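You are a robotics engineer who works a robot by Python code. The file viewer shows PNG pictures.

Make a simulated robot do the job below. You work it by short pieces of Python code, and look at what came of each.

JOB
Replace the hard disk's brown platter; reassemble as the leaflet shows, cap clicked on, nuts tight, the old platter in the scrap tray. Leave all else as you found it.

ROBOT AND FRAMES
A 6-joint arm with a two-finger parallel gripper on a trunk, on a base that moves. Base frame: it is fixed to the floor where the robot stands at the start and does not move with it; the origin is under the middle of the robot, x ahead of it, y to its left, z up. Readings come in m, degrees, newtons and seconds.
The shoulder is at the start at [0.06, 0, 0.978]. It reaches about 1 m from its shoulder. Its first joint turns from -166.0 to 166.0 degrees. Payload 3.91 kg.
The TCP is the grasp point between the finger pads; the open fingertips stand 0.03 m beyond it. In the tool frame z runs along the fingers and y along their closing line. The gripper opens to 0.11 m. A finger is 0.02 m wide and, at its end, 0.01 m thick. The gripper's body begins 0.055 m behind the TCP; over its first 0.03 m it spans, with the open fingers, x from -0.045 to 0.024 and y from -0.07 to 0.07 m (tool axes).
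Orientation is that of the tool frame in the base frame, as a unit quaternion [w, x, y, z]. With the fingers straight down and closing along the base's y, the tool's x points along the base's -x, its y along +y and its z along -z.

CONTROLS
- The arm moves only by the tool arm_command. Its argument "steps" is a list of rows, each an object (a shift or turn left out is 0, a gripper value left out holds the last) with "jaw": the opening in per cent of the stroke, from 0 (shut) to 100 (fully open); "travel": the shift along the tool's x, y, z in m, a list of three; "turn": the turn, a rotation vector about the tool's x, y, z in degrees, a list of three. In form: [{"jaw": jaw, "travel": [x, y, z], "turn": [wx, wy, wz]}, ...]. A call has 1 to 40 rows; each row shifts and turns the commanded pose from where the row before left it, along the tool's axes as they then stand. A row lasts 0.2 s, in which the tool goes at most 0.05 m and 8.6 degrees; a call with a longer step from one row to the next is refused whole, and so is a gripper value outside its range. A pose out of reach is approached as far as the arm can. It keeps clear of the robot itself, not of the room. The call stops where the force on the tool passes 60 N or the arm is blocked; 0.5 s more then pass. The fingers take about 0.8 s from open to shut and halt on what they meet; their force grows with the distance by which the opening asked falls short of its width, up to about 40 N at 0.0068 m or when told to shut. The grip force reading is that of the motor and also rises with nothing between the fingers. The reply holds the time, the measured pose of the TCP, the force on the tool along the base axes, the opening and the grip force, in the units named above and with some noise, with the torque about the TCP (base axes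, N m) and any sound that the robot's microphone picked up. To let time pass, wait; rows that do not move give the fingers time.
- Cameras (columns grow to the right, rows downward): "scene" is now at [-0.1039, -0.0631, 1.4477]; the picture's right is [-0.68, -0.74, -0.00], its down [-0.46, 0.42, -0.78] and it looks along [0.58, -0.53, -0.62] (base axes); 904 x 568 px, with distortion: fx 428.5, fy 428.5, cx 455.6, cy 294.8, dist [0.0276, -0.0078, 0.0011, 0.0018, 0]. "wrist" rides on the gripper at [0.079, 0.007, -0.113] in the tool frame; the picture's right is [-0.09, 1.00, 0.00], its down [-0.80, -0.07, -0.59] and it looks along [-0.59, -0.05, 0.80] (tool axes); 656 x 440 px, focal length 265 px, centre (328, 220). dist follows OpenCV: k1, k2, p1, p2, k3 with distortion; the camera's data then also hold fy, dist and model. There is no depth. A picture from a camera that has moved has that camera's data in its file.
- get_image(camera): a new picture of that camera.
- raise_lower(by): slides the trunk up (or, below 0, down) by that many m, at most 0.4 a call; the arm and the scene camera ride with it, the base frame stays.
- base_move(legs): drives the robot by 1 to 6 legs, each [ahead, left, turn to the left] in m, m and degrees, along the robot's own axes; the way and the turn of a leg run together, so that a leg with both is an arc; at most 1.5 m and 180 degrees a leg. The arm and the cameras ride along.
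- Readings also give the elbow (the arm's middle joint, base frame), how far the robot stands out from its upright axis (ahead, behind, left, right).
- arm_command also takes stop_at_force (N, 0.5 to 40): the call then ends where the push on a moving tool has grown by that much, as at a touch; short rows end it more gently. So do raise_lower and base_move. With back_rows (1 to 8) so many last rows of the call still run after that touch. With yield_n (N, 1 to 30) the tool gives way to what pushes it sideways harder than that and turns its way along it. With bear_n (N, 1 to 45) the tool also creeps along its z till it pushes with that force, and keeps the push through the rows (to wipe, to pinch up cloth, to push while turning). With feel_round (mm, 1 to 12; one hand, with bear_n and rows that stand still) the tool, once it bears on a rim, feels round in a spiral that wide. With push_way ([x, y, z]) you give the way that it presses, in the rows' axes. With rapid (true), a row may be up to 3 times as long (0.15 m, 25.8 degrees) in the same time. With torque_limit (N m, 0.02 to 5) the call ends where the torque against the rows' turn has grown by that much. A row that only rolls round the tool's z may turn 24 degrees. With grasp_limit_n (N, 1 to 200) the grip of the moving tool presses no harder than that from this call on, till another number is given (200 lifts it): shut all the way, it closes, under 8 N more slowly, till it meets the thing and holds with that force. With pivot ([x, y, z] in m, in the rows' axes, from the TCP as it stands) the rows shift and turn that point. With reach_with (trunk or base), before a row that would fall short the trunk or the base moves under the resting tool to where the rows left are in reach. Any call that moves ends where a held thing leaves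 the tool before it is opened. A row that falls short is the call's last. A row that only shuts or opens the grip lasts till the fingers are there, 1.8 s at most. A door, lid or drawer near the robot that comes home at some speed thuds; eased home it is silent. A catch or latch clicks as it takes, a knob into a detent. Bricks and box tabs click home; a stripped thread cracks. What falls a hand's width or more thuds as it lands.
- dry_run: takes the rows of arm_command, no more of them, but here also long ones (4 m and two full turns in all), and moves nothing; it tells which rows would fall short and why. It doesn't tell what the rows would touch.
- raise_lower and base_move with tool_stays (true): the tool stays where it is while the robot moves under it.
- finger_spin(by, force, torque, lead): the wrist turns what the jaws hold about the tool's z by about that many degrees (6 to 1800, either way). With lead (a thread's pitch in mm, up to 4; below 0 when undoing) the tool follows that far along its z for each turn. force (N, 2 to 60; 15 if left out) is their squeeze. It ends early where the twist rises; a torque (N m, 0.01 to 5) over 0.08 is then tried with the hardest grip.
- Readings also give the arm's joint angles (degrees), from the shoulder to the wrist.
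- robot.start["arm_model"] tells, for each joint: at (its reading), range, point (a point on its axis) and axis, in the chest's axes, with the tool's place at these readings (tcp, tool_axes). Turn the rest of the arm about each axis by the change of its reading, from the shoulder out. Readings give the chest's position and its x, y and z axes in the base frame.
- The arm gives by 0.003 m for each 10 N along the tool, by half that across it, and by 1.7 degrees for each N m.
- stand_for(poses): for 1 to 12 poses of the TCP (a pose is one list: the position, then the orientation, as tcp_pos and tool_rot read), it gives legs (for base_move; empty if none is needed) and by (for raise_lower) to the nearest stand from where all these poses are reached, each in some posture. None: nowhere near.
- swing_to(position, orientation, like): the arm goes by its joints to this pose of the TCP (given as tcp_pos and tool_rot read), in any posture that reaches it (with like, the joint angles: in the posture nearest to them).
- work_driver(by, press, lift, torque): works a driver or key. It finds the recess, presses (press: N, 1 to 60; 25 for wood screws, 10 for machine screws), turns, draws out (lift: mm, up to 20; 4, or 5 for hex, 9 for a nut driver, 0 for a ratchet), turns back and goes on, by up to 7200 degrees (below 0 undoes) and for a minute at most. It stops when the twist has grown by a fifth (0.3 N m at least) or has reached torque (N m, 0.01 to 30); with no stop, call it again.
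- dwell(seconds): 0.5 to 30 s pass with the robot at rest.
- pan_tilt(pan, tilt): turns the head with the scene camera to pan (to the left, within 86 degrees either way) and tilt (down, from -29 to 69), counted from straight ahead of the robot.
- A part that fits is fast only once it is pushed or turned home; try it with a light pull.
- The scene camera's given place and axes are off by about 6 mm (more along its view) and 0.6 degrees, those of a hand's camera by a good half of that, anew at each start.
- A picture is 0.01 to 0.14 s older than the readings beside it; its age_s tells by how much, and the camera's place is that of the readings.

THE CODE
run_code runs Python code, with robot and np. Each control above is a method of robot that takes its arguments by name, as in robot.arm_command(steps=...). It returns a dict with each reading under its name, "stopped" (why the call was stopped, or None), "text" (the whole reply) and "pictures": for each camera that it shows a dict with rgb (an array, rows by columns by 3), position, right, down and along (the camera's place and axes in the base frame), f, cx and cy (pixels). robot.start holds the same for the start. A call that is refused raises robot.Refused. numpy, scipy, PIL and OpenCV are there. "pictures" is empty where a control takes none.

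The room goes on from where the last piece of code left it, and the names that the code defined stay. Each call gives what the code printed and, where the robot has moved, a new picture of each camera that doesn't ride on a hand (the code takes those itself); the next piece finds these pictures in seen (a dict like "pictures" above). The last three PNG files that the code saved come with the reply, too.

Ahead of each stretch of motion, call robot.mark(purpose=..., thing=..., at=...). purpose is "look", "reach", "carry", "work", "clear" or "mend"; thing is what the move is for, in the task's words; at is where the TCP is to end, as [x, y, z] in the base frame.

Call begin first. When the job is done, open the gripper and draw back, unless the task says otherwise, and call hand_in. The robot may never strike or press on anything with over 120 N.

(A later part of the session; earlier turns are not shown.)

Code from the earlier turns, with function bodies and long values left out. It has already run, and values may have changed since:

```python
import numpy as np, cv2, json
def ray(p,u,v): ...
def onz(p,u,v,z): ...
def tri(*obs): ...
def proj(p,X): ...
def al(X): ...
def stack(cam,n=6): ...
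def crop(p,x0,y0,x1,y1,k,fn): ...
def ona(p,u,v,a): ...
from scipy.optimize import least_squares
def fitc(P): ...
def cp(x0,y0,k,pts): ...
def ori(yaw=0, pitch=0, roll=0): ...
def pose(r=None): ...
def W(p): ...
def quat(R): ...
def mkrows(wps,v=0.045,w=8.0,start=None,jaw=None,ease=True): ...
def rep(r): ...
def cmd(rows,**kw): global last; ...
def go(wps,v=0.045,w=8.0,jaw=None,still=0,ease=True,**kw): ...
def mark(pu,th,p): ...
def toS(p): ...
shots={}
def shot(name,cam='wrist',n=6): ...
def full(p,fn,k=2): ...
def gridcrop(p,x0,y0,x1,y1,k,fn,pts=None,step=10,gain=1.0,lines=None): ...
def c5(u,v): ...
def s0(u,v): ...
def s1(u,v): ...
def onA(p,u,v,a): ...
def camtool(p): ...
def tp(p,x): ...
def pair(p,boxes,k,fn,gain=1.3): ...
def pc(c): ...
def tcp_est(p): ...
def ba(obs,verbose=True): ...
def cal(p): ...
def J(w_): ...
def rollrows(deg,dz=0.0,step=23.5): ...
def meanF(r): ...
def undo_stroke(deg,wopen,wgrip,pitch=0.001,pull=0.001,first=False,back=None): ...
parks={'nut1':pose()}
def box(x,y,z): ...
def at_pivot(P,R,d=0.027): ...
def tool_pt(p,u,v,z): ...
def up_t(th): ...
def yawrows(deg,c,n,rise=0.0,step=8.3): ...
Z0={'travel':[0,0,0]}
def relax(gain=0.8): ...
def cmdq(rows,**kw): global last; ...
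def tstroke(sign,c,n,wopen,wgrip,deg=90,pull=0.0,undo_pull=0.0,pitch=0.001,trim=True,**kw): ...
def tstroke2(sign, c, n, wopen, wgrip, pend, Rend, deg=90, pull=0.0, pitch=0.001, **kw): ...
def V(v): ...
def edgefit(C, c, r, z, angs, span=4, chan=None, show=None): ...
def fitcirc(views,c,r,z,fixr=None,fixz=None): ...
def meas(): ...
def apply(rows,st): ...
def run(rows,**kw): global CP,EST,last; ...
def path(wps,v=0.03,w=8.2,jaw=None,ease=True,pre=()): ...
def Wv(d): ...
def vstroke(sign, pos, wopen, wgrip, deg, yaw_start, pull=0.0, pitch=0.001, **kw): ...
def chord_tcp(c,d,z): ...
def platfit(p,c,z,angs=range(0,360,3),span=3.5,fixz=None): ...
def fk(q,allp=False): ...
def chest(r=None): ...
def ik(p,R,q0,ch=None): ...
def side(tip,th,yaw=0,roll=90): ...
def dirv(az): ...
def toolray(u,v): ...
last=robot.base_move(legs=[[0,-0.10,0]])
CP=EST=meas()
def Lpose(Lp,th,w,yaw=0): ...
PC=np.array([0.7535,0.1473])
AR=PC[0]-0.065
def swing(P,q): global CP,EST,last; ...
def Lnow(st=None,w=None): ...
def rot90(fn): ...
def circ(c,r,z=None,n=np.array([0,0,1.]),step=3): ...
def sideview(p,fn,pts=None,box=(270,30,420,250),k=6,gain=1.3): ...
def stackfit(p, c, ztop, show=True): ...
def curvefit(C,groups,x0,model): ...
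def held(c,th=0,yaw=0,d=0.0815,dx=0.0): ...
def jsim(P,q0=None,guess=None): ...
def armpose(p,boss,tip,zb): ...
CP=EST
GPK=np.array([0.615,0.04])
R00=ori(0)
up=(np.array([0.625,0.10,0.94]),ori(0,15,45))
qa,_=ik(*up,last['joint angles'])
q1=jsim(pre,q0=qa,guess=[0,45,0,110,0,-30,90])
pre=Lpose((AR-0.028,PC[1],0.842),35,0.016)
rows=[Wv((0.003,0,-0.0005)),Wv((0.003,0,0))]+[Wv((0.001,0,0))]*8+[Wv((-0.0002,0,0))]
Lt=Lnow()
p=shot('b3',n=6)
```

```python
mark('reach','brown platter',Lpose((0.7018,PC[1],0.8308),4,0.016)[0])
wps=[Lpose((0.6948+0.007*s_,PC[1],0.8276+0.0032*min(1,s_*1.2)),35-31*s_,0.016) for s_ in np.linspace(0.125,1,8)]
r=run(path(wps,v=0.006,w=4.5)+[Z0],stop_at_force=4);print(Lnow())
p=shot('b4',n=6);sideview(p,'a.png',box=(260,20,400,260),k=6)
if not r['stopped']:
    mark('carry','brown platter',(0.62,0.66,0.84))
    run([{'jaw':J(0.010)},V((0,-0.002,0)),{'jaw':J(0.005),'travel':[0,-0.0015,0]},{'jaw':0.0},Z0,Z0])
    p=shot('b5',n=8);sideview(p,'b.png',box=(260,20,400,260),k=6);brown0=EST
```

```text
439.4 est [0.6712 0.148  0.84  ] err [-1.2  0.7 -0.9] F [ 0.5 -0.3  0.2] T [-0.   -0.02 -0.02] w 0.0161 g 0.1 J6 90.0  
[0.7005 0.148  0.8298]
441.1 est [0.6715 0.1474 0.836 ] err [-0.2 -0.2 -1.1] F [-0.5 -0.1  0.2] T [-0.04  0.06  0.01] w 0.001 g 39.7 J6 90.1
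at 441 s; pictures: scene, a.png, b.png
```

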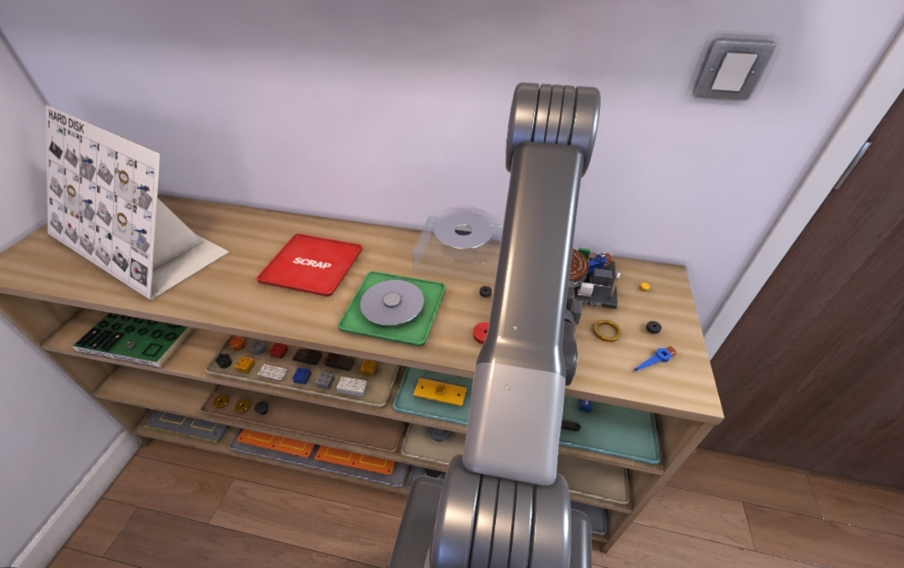

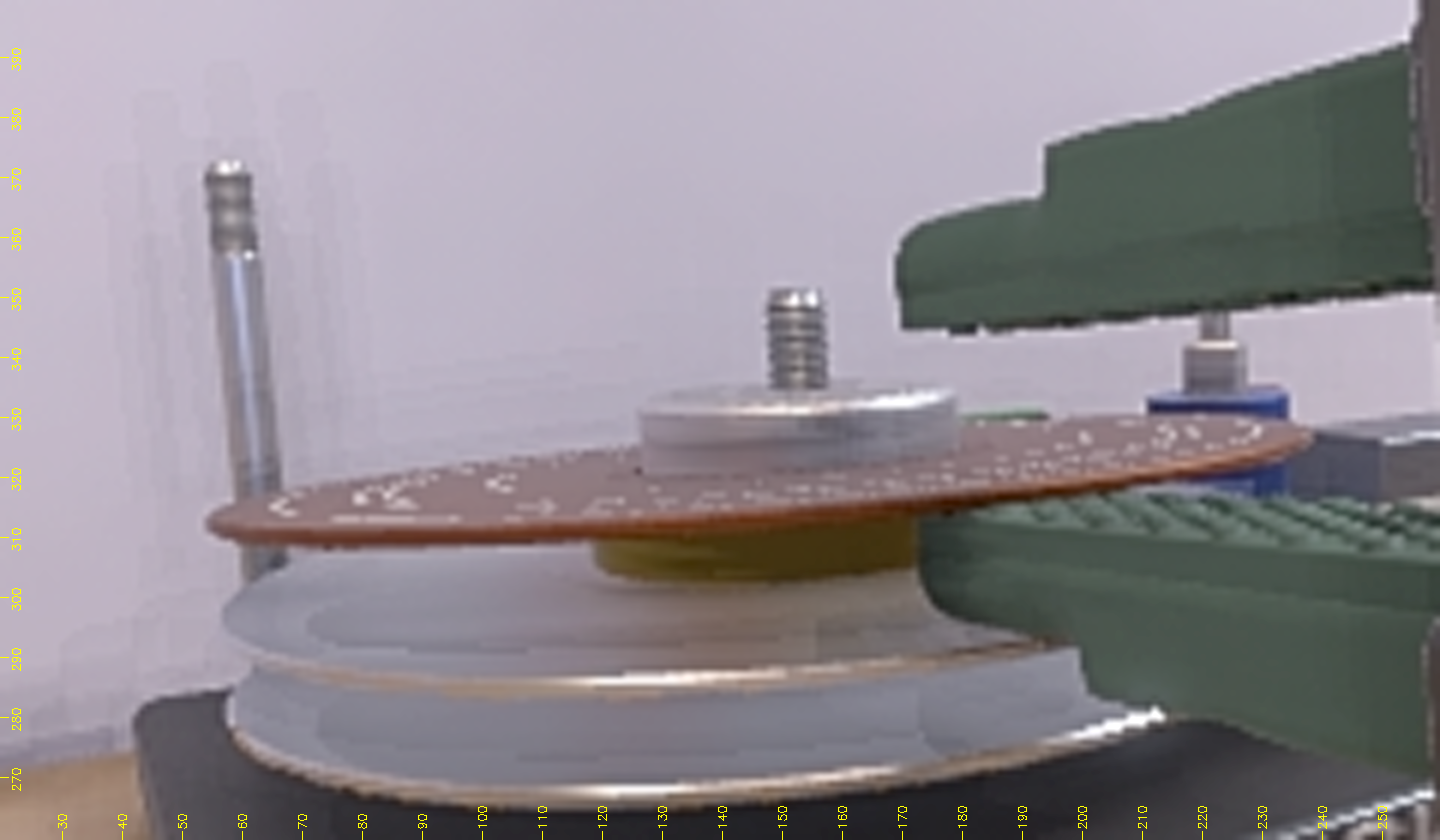

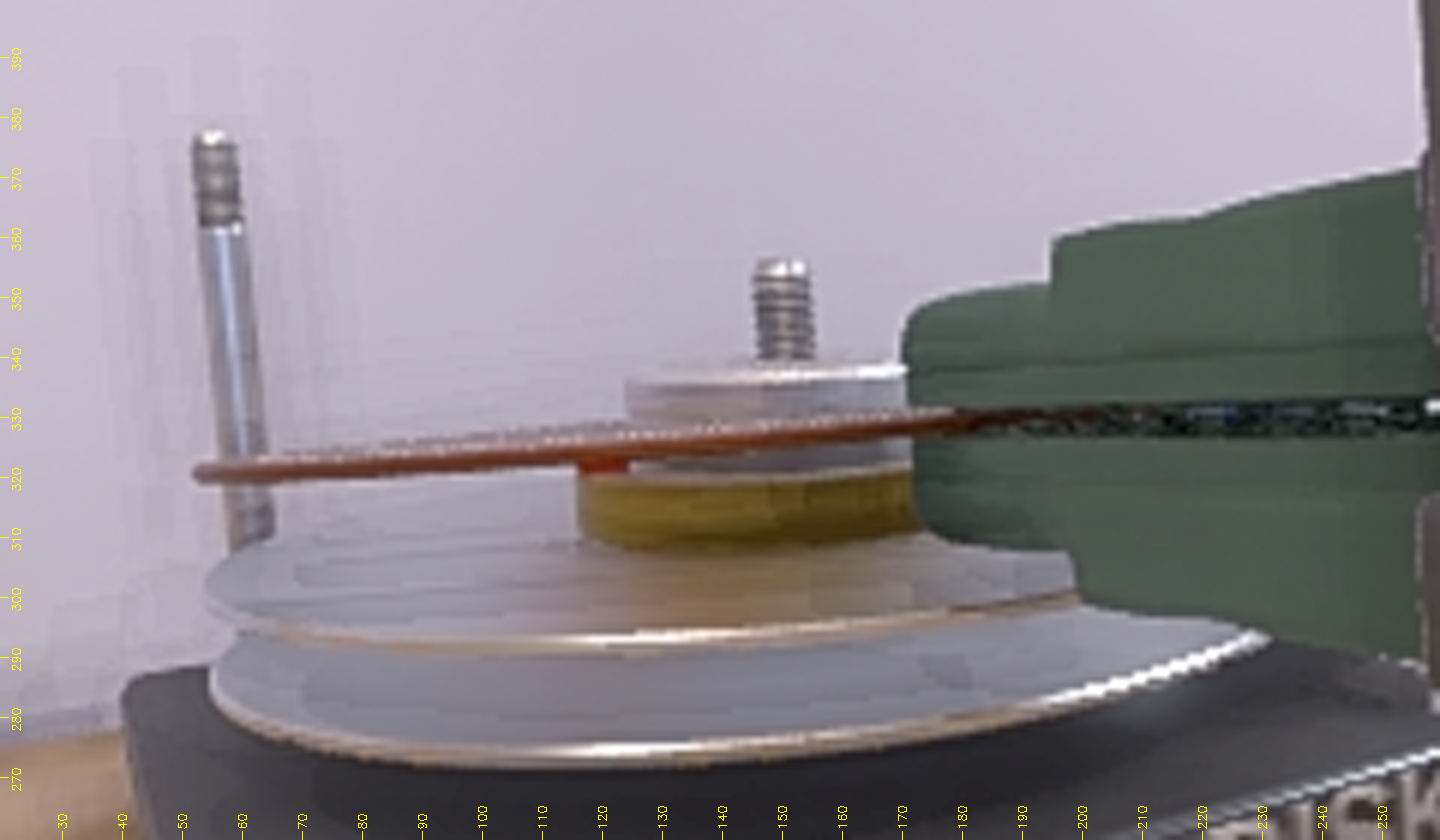

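```python
t,R=CP;c0=t+0.0815*R[:,2]
r=run(path([held(c0+[0,0,0.006],2),held(c0+[0,0,0.014],0),held(c0+[0,0,0.03],0)],v=0.004,w=1.5,ease=False),stop_at_force=5)
p=shot('b6',n=8);sideview(p,'b.png',box=(230,20,400,260),k=6);brown1=EST
SC=np.array([0.680,0.7035])
if not r['stopped']:
    rows=path([held((0.745,0.15,0.895),3),held((0.69,0.25,0.915),8,8),held((0.66,0.50,0.915),16,20),held((0.675,0.68,0.875),20,25),held((*SC,0.83),20,25)],v=0.04,w=5)
    print(robot.dry_run(steps=rows)['text']);run(rows)
    p=shot('b7',n=6);full(p,'a.png',2);rot90('a.png');print(last['joint angles'])
```

```text
443.0 est [0.6705 0.1476 0.8596] err [-1.   0.1 -1.3] F [-0.7 -0.5  0.1] T [ 0.02  0.05 -0.02] w 0.001 g 39.5 J6 90.2  
every row is in reach
447.6 est [0.6119 0.6698 0.8556] err [ 1.3 -1.3 -2.3] F [ 0.6  0.3 -0.4] T [ 0.01 -0.    0.02] w 0.001 g 40.4 J6 56.3  
[-58.1, 54.6, 0.0, 85.2, 53.5, -39.6, 56.3]
at 448 s; pictures: scene, b.png, a.png
```

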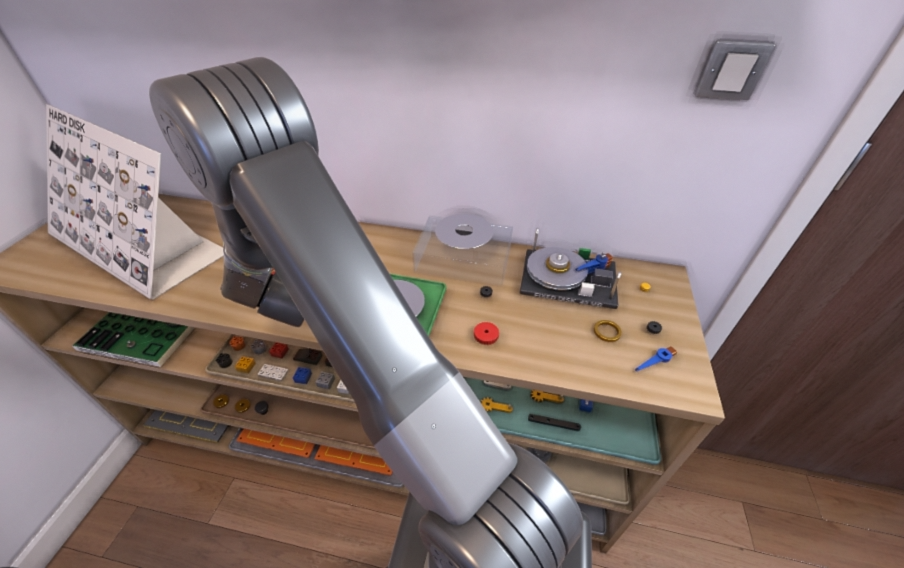

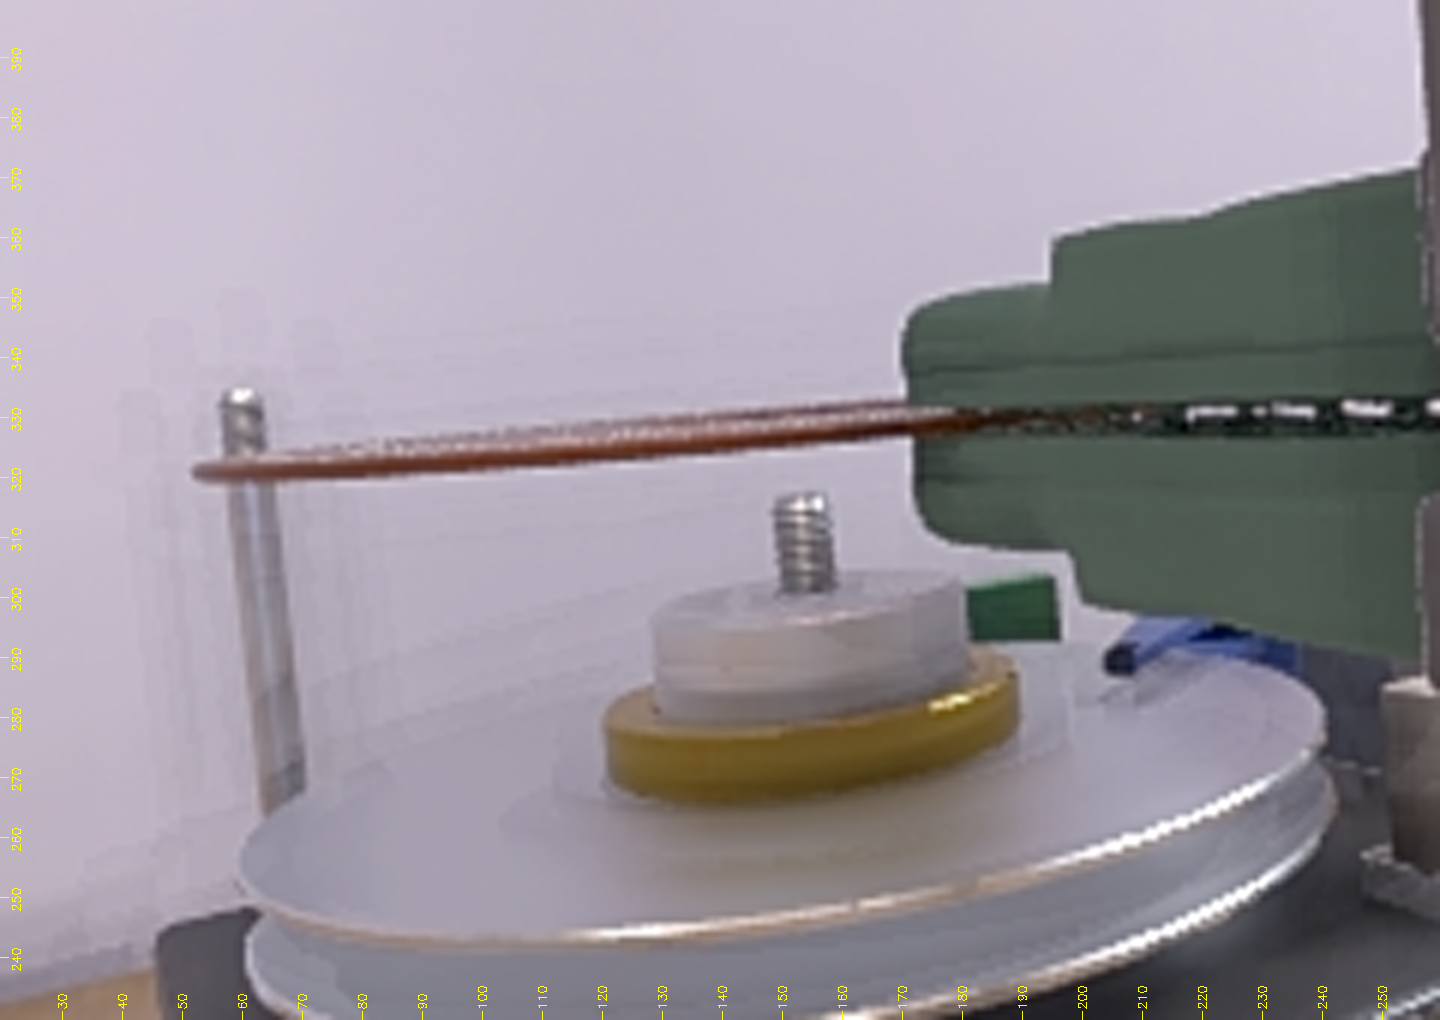

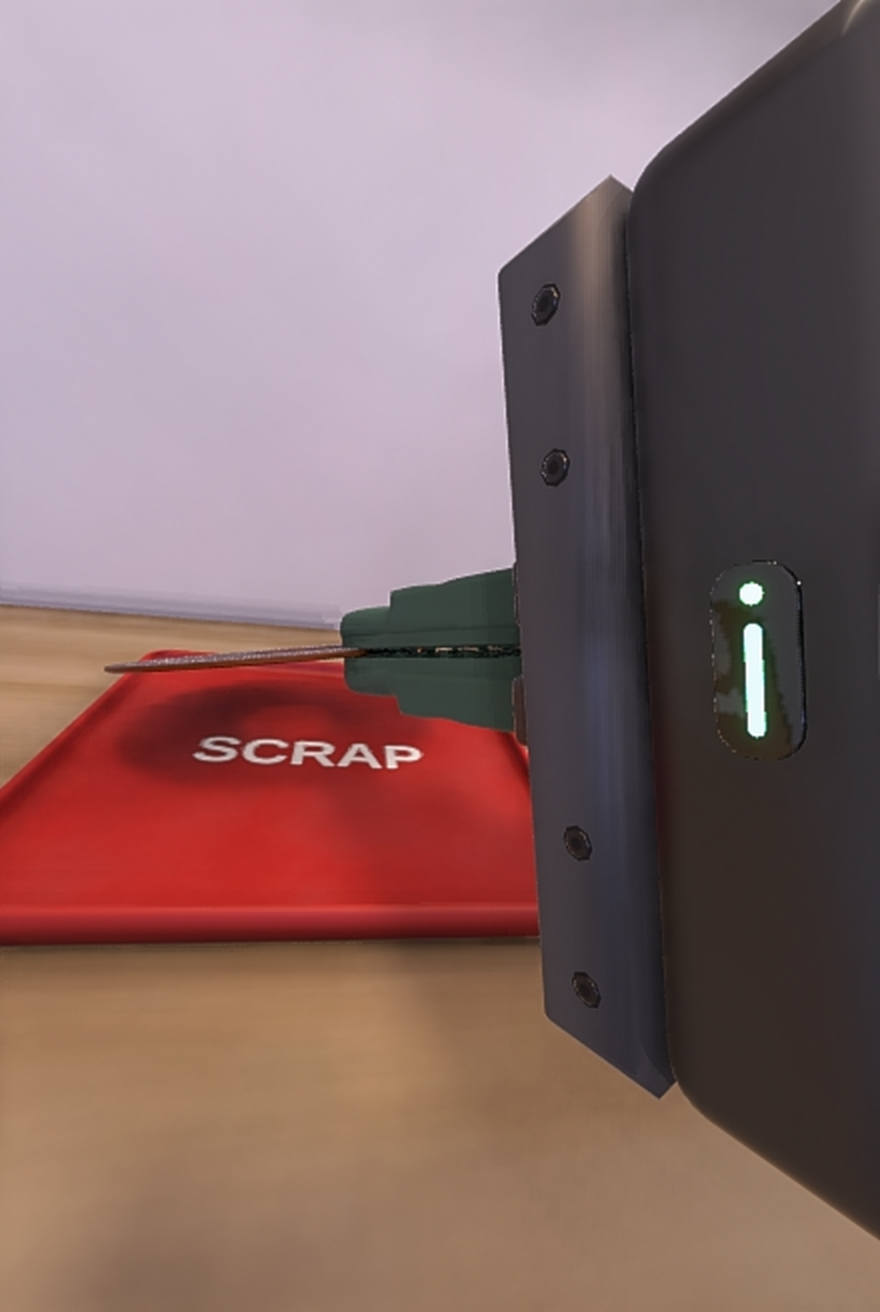

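```python
C7=cal(shots['b7']);print(onz(C7,279.5,154,0.783),onz(C7,187,130,0.780),onz(C7,250,0,0.787),onz(C7,330,75,0.787))
SCm=onz(C7,279.5,154,0.783)[:2];SC=(SC+SCm)/2+0.006*dirv(25)[:2];print(SC)
mark('carry','brown platter',held((*SC,0.805),20,25)[0])
run(path([held((*SC,0.815),20,25)],v=0.006,ease=False)+[Wv((0,0,-0.0015))]*10+[Wv((0,0,0.0002))],stop_at_force=1.5,back_rows=1)
far=EST[0]+0.1465*EST[1][:,2];print('far rim',far)
p=shot('b8',n=6);full(p,'a.png',2);rot90('a.png')
```

```text
[0.683  0.6983 0.783 ] [0.5953 0.7069 0.78  ] [0.6382 0.7849 0.787 ] [0.7765 0.784  0.787 ]
[0.687  0.7034]
450.4 est [0.6182 0.6713 0.8356] err [0.6 0.2 7.5] F [0.2 0.4 0.5] T [ 0.   -0.06  0.02] w 0.001 g 40.1 J6 58.8  ['a touch in row 10; it went on from row 14']
far rim [0.7432 0.729  0.7855]
at 450 s; pictures: scene, a.png
```

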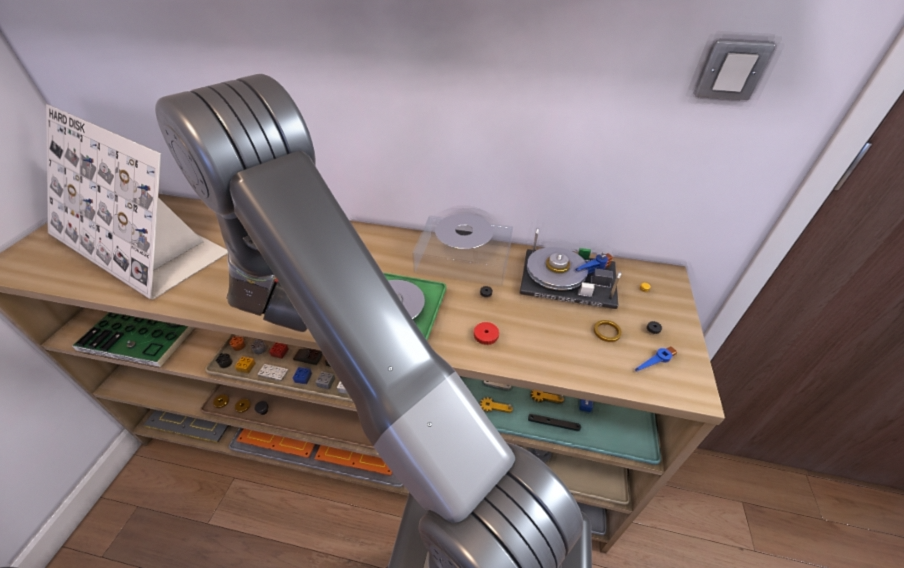

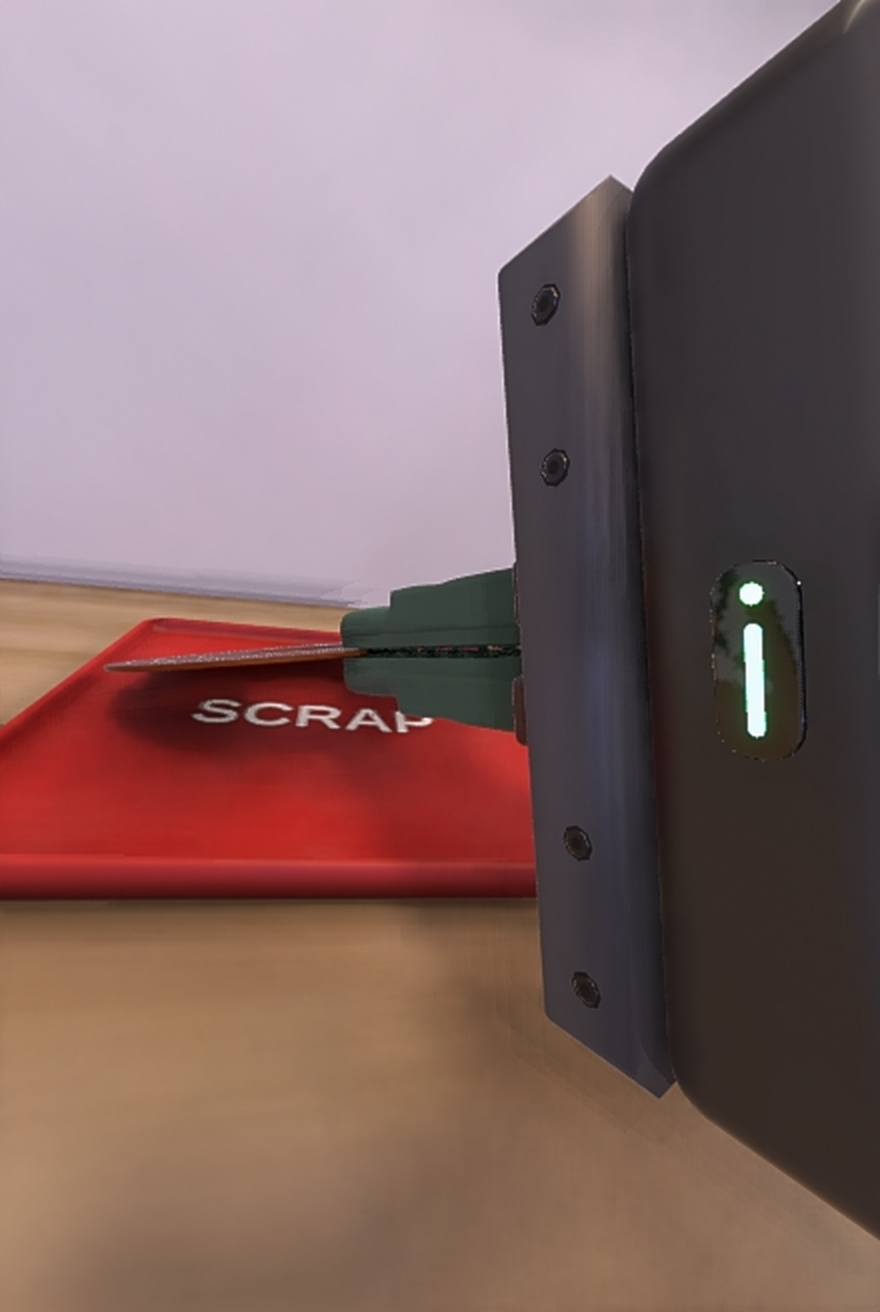

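```python
d25=dirv(25);wq=0.018
def Lp(dist,z): return np.array([*(far[:2]-dist*d25[:2]),z])
wps=[Lpose(Lp(0.1125,0.8155),21,wq,25),Lpose(Lp(0.1155,0.805),30,wq,25),Lpose(Lp(0.118,0.7975),37,wq,25),Lpose(Lp(0.119,0.794),40,wq,25)]
run(path(wps,v=0.006,w=4,pre=[{'jaw':J(0.008)},{'jaw':J(wq)}]),stop_at_force=4)
p=shot('b9',n=4);full(p,'a.png',2);rot90('a.png');print(Lnow())
mark('clear','brown platter',Lpose(Lp(0.14,0.80),40,wq,25)[0])
run(path([Lpose(Lp(0.134,0.794),40,wq,25),Lpose(Lp(0.14,0.80),40,wq,25)],v=0.004,ease=False),stop_at_force=4)
p=shot('b10',n=4);full(p,'b.png',2);rot90('b.png')
```

```text
453.6 est [0.6197 0.6706 0.8217] err [-0.1 -0.8  1.5] F [ 0.6  0.  -0.6] T [-0.03  0.01 -0.01] w 0.0183 g 0.4 J6 11.0  
[0.6351 0.6781 0.7954]
455.2 est [0.6007 0.6629 0.8257] err [-0.1  0.4 -0.4] F [0.1 0.3 0.2] T [-0.03 -0.02  0.01] w 0.0182 g 0.2 J6 15.5
at 455 s; pictures: scene, a.png, b.png
```

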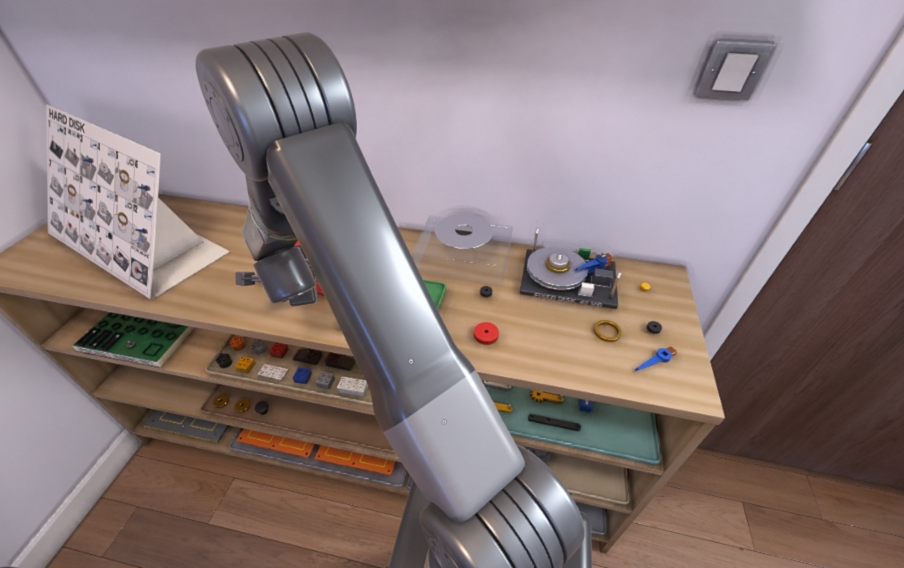

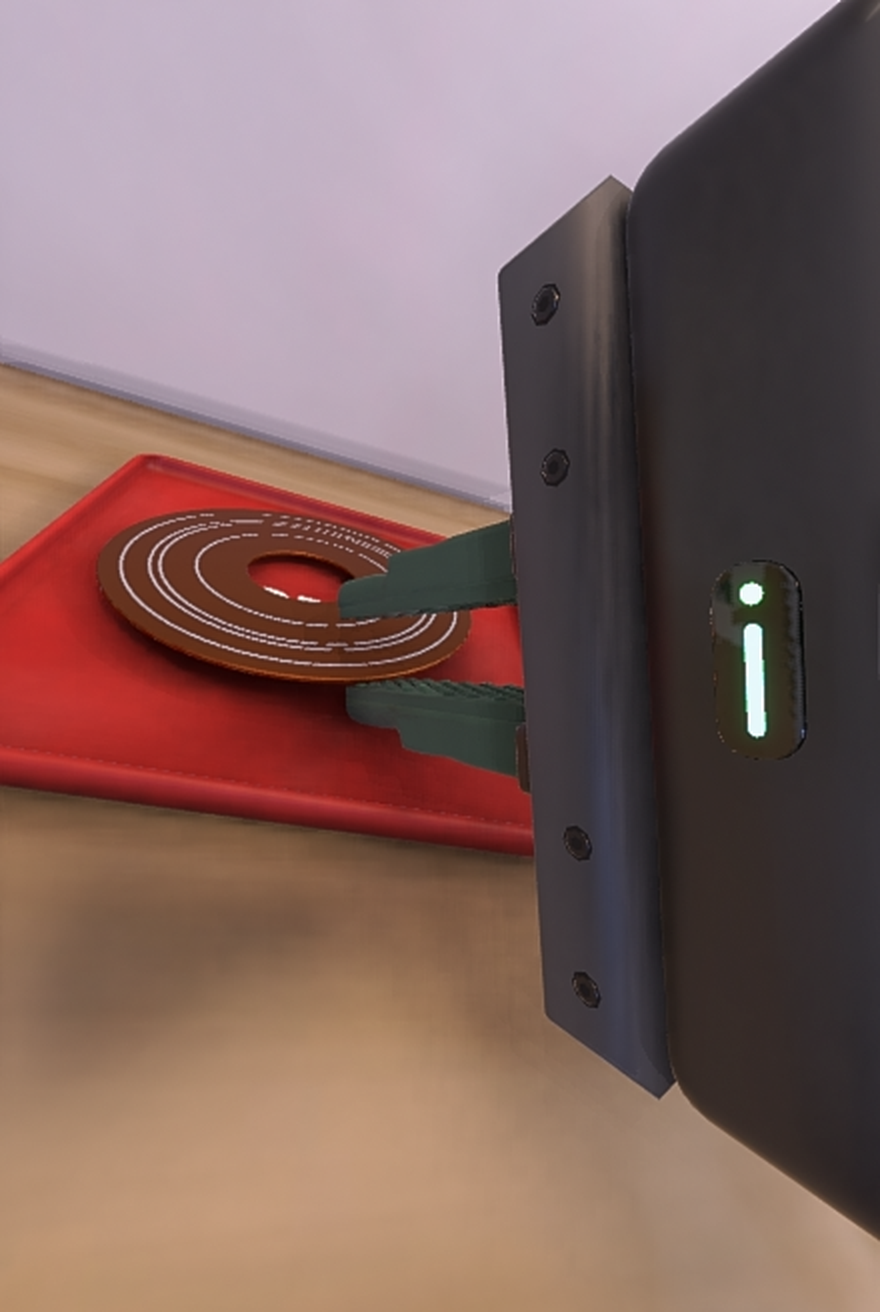

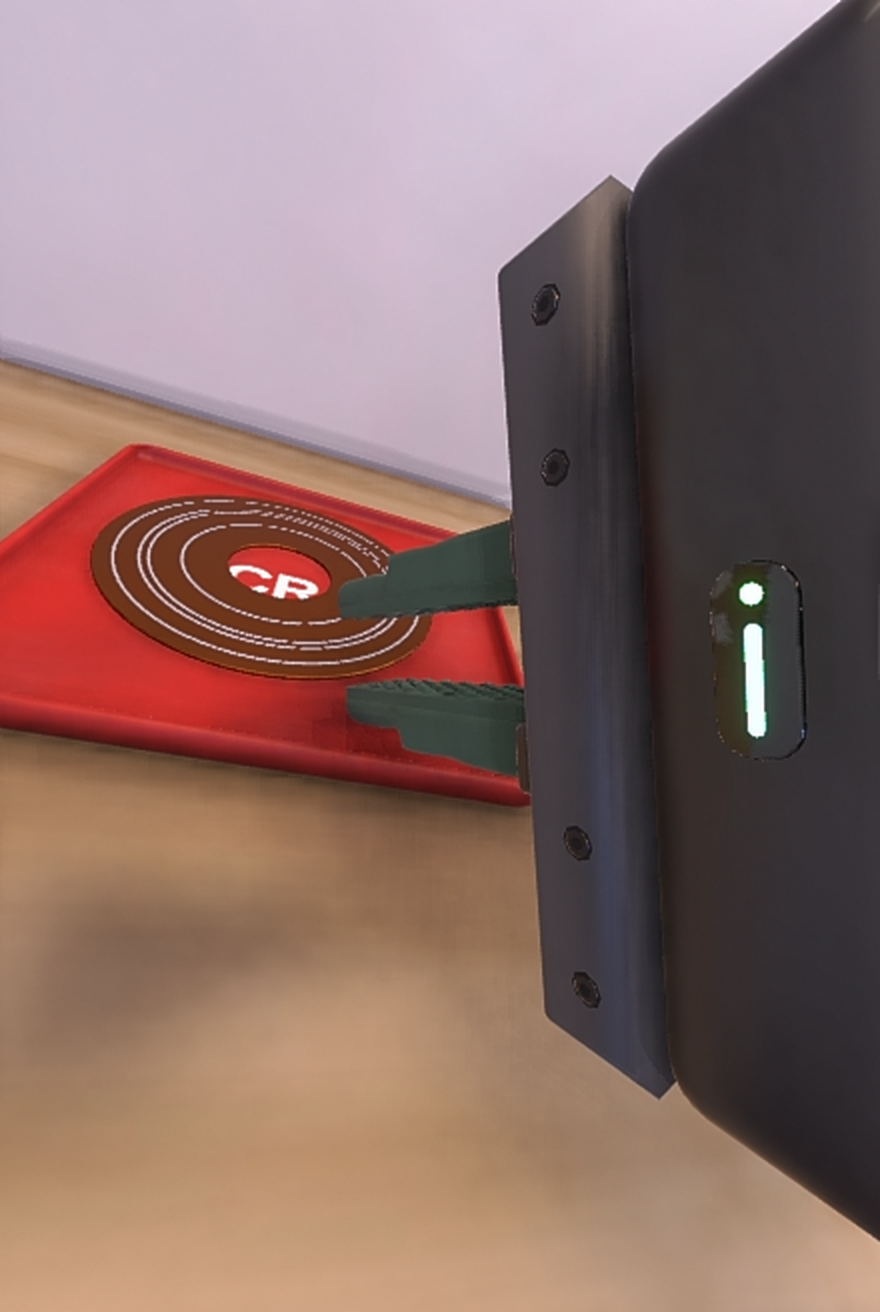

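```python
print(last['joint angles'])
C5=cal(shots['c5']);Cn2=cal(shots['n2'])
G5=[(99.5,45),(95,12),(92,78),(70,105),(40,113),(5,108)];G2=[(636.5,115),(641,82),(652,57),(644,137)]
def f(x):
    return np.array([np.linalg.norm(onz(C,u,v,x[2])[:2]-x[:2])-0.065 for C,G_ in((C5,G5),(Cn2,G2)) for u,v in G_])*1000
s_=least_squares(f,[0.58,0.475,0.81],x_scale=0.001);print(s_.x,s_.fun.round(1))
NP=s_.x.copy()
v1=side(NP+[0,0,0.022]-0.092*dirv(5),16,5)
rows=path([side((0.60,0.655,0.835),32,23),side((0.52,0.57,0.865),20,12),v1],v=0.03,w=4)
print(robot.dry_run(steps=rows)['text'])
q=np.array(last['joint angles']);st=CP
for i in range(len(rows)):
    st=apply(rows[i:i+1],st);q,e=ik(*st,q);print(q.round(0),(st[0]+st[1]@np.array([0,-0.054,-0.057])).round(3))
```

```text
[-51.7, 51.5, 0.0, 80.6, 92.4, -20.1, 15.5]
[0.5856 0.4716 0.7978] [-0.   0.7 -1.8 -1.1 -0.   0.8  0.   0.4  0.7  0.9]
every row is in reach
[-53.  51.   0.  82.  86. -22.  22.] [0.524 0.626 0.824]
[-55.  49.   0.  86.  77. -26.  34.] [0.513 0.62  0.831]
[-58.  48.   0.  90.  71. -32.  42.] [0.5   0.611 0.836]
[-60.  47.   0.  94.  68. -38.  48.] [0.481 0.596 0.838]
[-63.  46.   0.  98.  68. -44.  53.] [0.461 0.581 0.84 ]
[-65.  46.   0. 102.  68. -50.  57.] [0.442 0.566 0.842]
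[-68.  46.   0. 105.  69. -56.  61.] [0.424 0.551 0.844]
[-68.  47.   0. 108.  68. -60.  66.] [0.416 0.529 0.833]
[-69.  50.   0. 111.  67. -63.  71.] [0.41  0.507 0.82 ]
[-69.  52.   0. 114.  66. -67.  77.] [0.404 0.484 0.808]
[-69.  56.   0. 116.  66. -70.  83.] [0.398 0.462 0.796]
[-69.  57.   0. 117.  66. -71.  84.] [0.396 0.455 0.792]
at 455 s; pictures: scene
```

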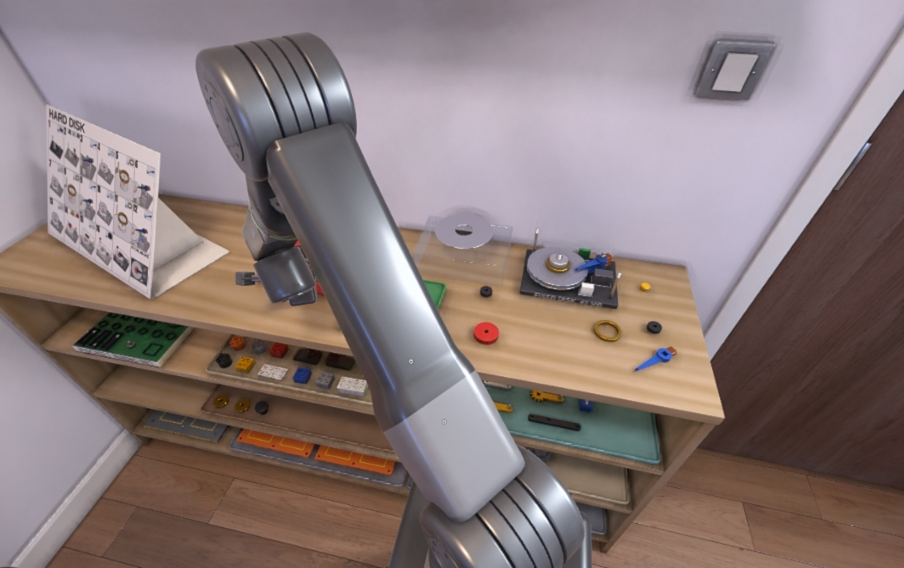

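```python
mark('reach','new platter',v1[0])
run(rows+[Z0])
p=shot('w1',n=8);full(p,'a.png',2);rot90('a.png');sideview(p,'b.png',box=(230,20,400,260),k=6,pts=circ(NP,0.065))
```

```text
458.5 est [0.4647 0.4614 0.8275] err [-0.5  0.2 -0.6] F [-0.2  0.2 -0.3] T [-0.02  0.03 -0.01] w 0.0182 g 0.0 J6 83.9
at 459 s; pictures: scene, a.png, b.png
```

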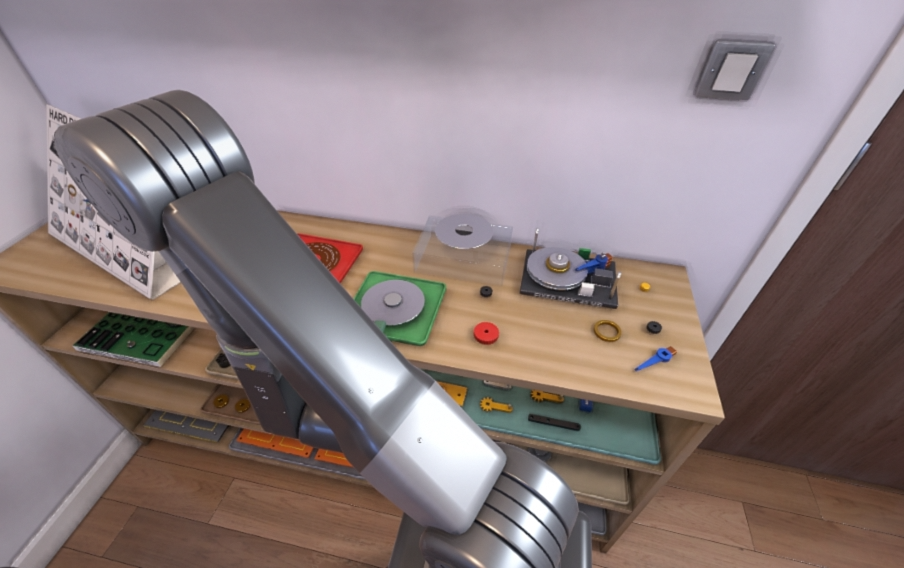

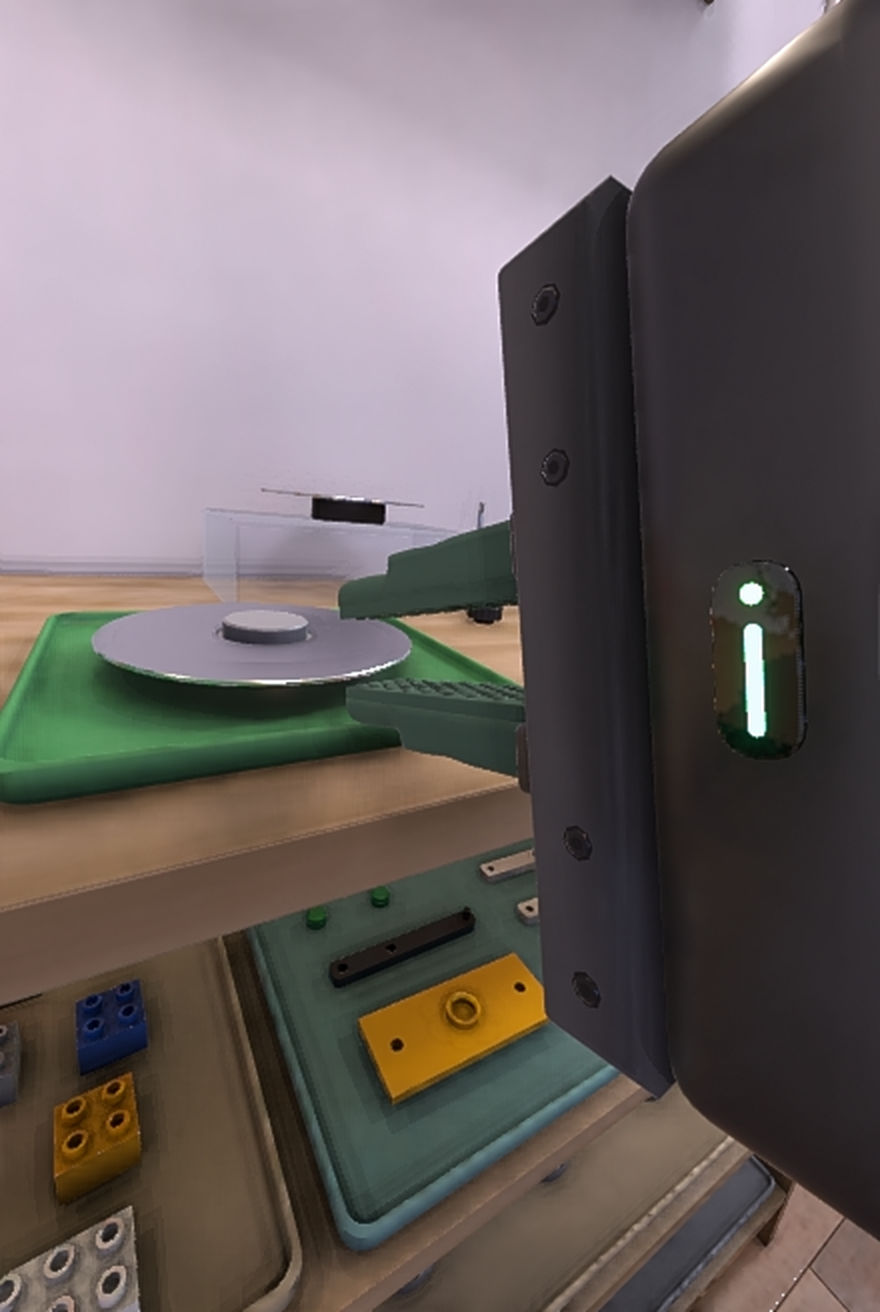

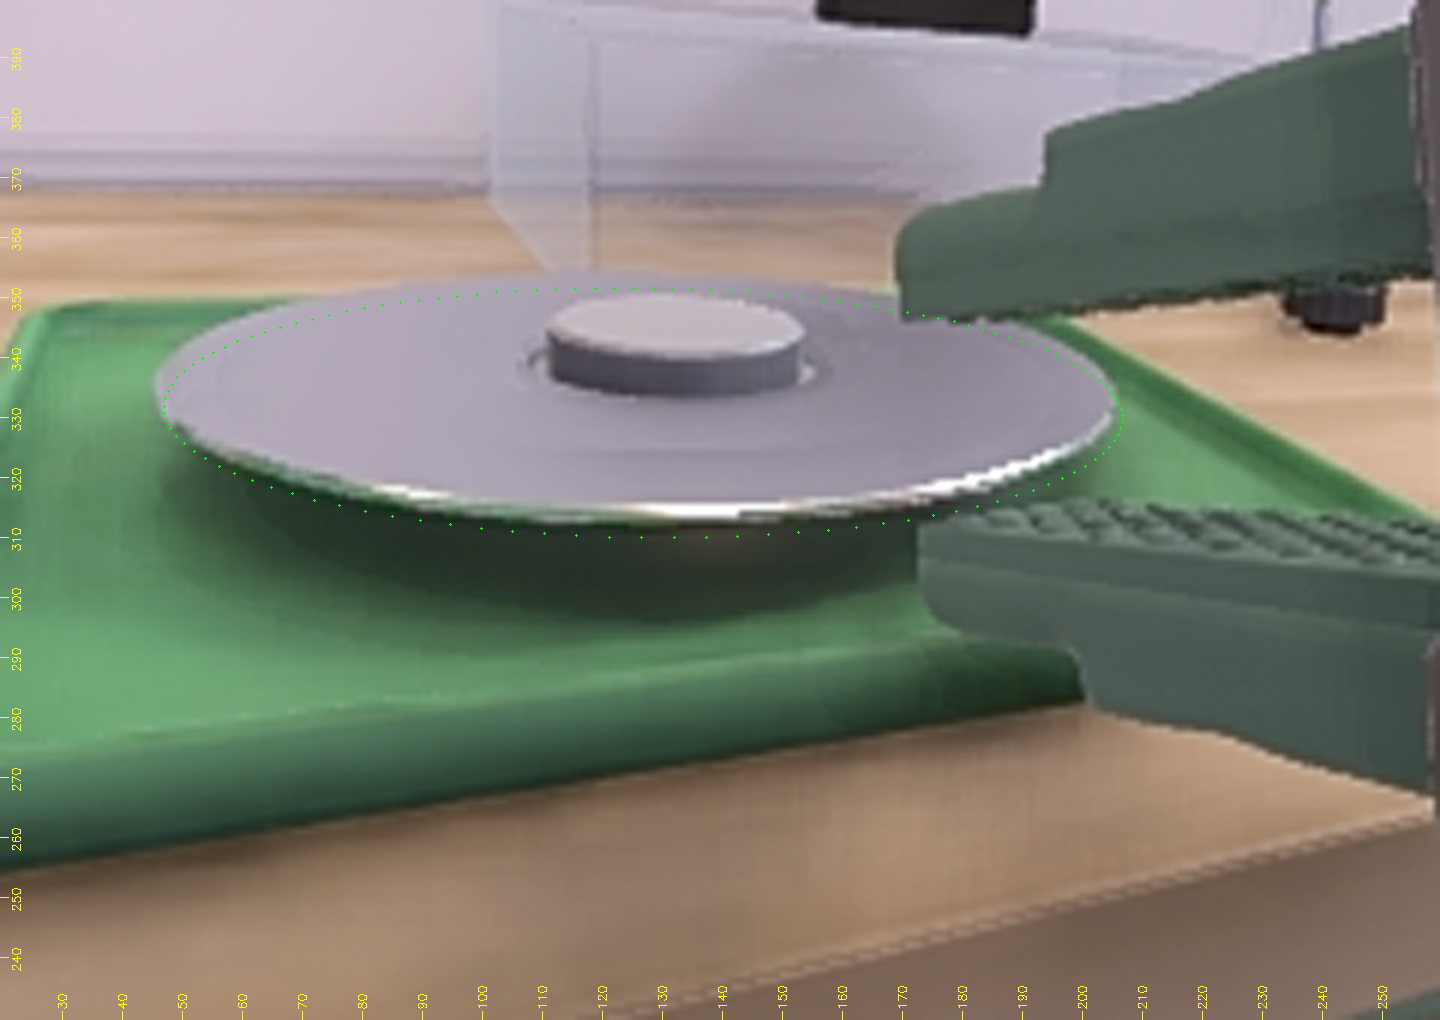

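```python
Cw=cal(shots['w1'])
G={(0.065,0.002):[(312,135),(314,95),(321.3,60),(314.3,175),(324,200)],(0.065,0):[(354.3,120),(349.5,72),(351.8,165),(335.5,45.3),(333,205.7),(346,191)]}
x,e=curvefit(Cw,G,NP,lambda x,k:circ(x,k[0],x[2]-k[1],step=0.5));print(x,e)
NP=x
# tray's front rim: foot line on the shelf, crest above it
foot=[onz(Cw,u,v,0.780) for u,v in((254.3,20),(266.5,100),(282.5,200))];print(foot)
af=np.mean([f_[0] for f_ in foot])
print([onA(Cw,u,v,af+0.003).round(4) for u,v in((275.5,30),(283.5,105),(292.5,180))])
print('shelf edge',onz(Cw,233.5,135,0.780),onz(Cw,264,257,0.780))
print('peg top',onA(Cw,339.8,133,NP[0]-0.016))
```

```text
[0.5862 0.4724 0.801 ] [-0.1 -0.2  0.1  1.3 -0.2 -0.2 -0.7  0.5  0.  -0.1  0.9]
[array([0.5052, 0.5486, 0.78  ]), array([0.504, 0.511, 0.78 ]), array([0.5029, 0.4461, 0.78  ])]
[array([0.507 , 0.5437, 0.7903]), array([0.507 , 0.5077, 0.7889]), array([0.507 , 0.46  , 0.7879])]
shelf edge [0.4659 0.5005 0.78  ] [0.4668 0.4233 0.78  ]
peg top [0.5702 0.4762 0.8057]
at 459 s; pictures: none, as the robot has not moved
```

```python
d5=dirv(5)
def Ln(dist,z): return np.array([*(NP[:2]-dist*d5[:2]),z])
CP=EST
r=run(path([Lpose(Ln(0.074,0.801),14,0.018,5),Lpose(Ln(0.068,0.7982),14,0.018,5),Lpose(Ln(0.058,0.7957),14,0.018,5)],v=0.005,w=2)+[Z0],stop_at_force=2.5);print(Lnow())
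p=shot('w2',n=6);sideview(p,'a.png',box=(250,20,380,260),k=6)
```

```text
460.7 est [0.4906 0.4634 0.8154] err [-11.3  -1.7   3.3] F [1.5 0.6 2.6] T [ 0.06 -0.06  0.  ] w 0.0181 g 0.1 J6 84.8 stopped in row 8: the force on the tool changed by as much as was asked; the commanded pose now lies on the row's line, as far along as the tool got ["stopped in row 8: the force on the tool changed by as much as was asked; the commanded pose now lies on the row's line, as far along as the tool got"]
[0.5176 0.4656 0.7995]
at 461 s; pictures: scene, a.png
```

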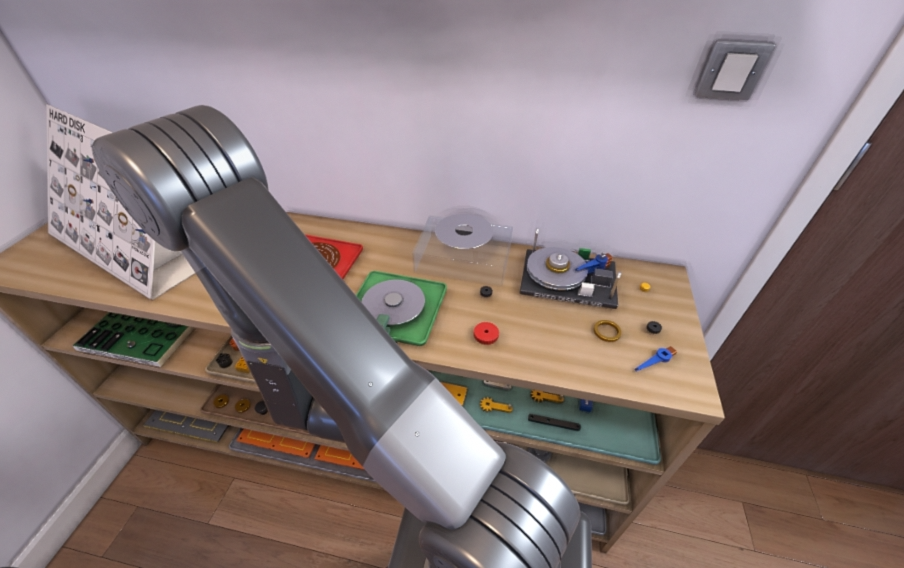

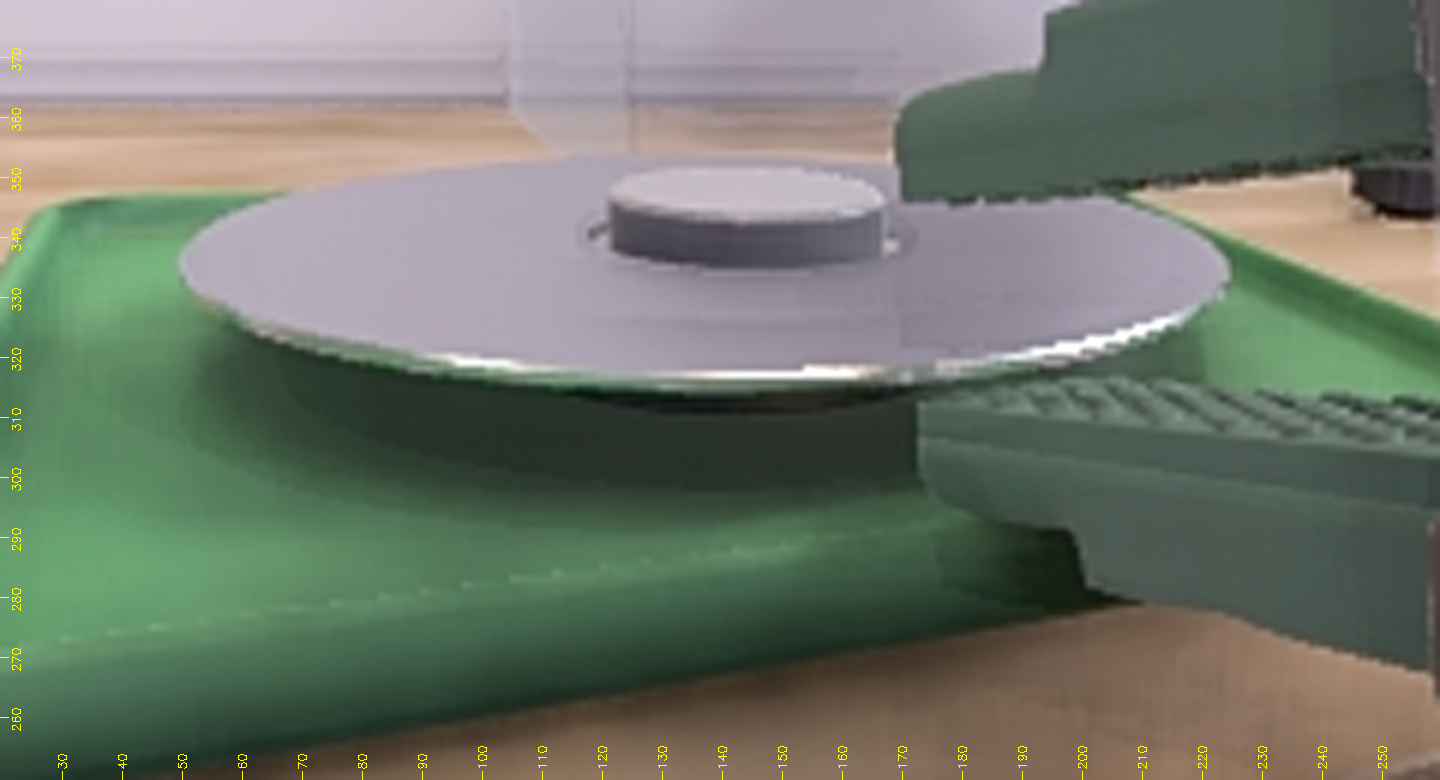

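```python
th=38;tn=np.tan(np.radians(th));zr=0.7987-0.0013
def Lth(xc): return Lpose(Ln(0.065-xc,zr-xc*tn),th,0.018,5)
mark('reach','new platter',Lth(0.0045)[0])
run(path([Lpose(Ln(0.0705,0.8025),18,0.018,5),Lth(-0.006)],v=0.005,w=6)+[Z0]);print(Lnow())
p=shot('w3',n=6);sideview(p,'a.png',box=(285,140,365,230),k=13)
```

```text
462.7 est [0.497  0.4651 0.8284] err [-0.5  0.5  0.8] F [-0.1 -0.8 -0.1] T [-0.02  0.05 -0.02] w 0.0183 g 0.0 J6 59.3  
[0.515  0.4667 0.8028]
at 463 s; pictures: scene, a.png
```

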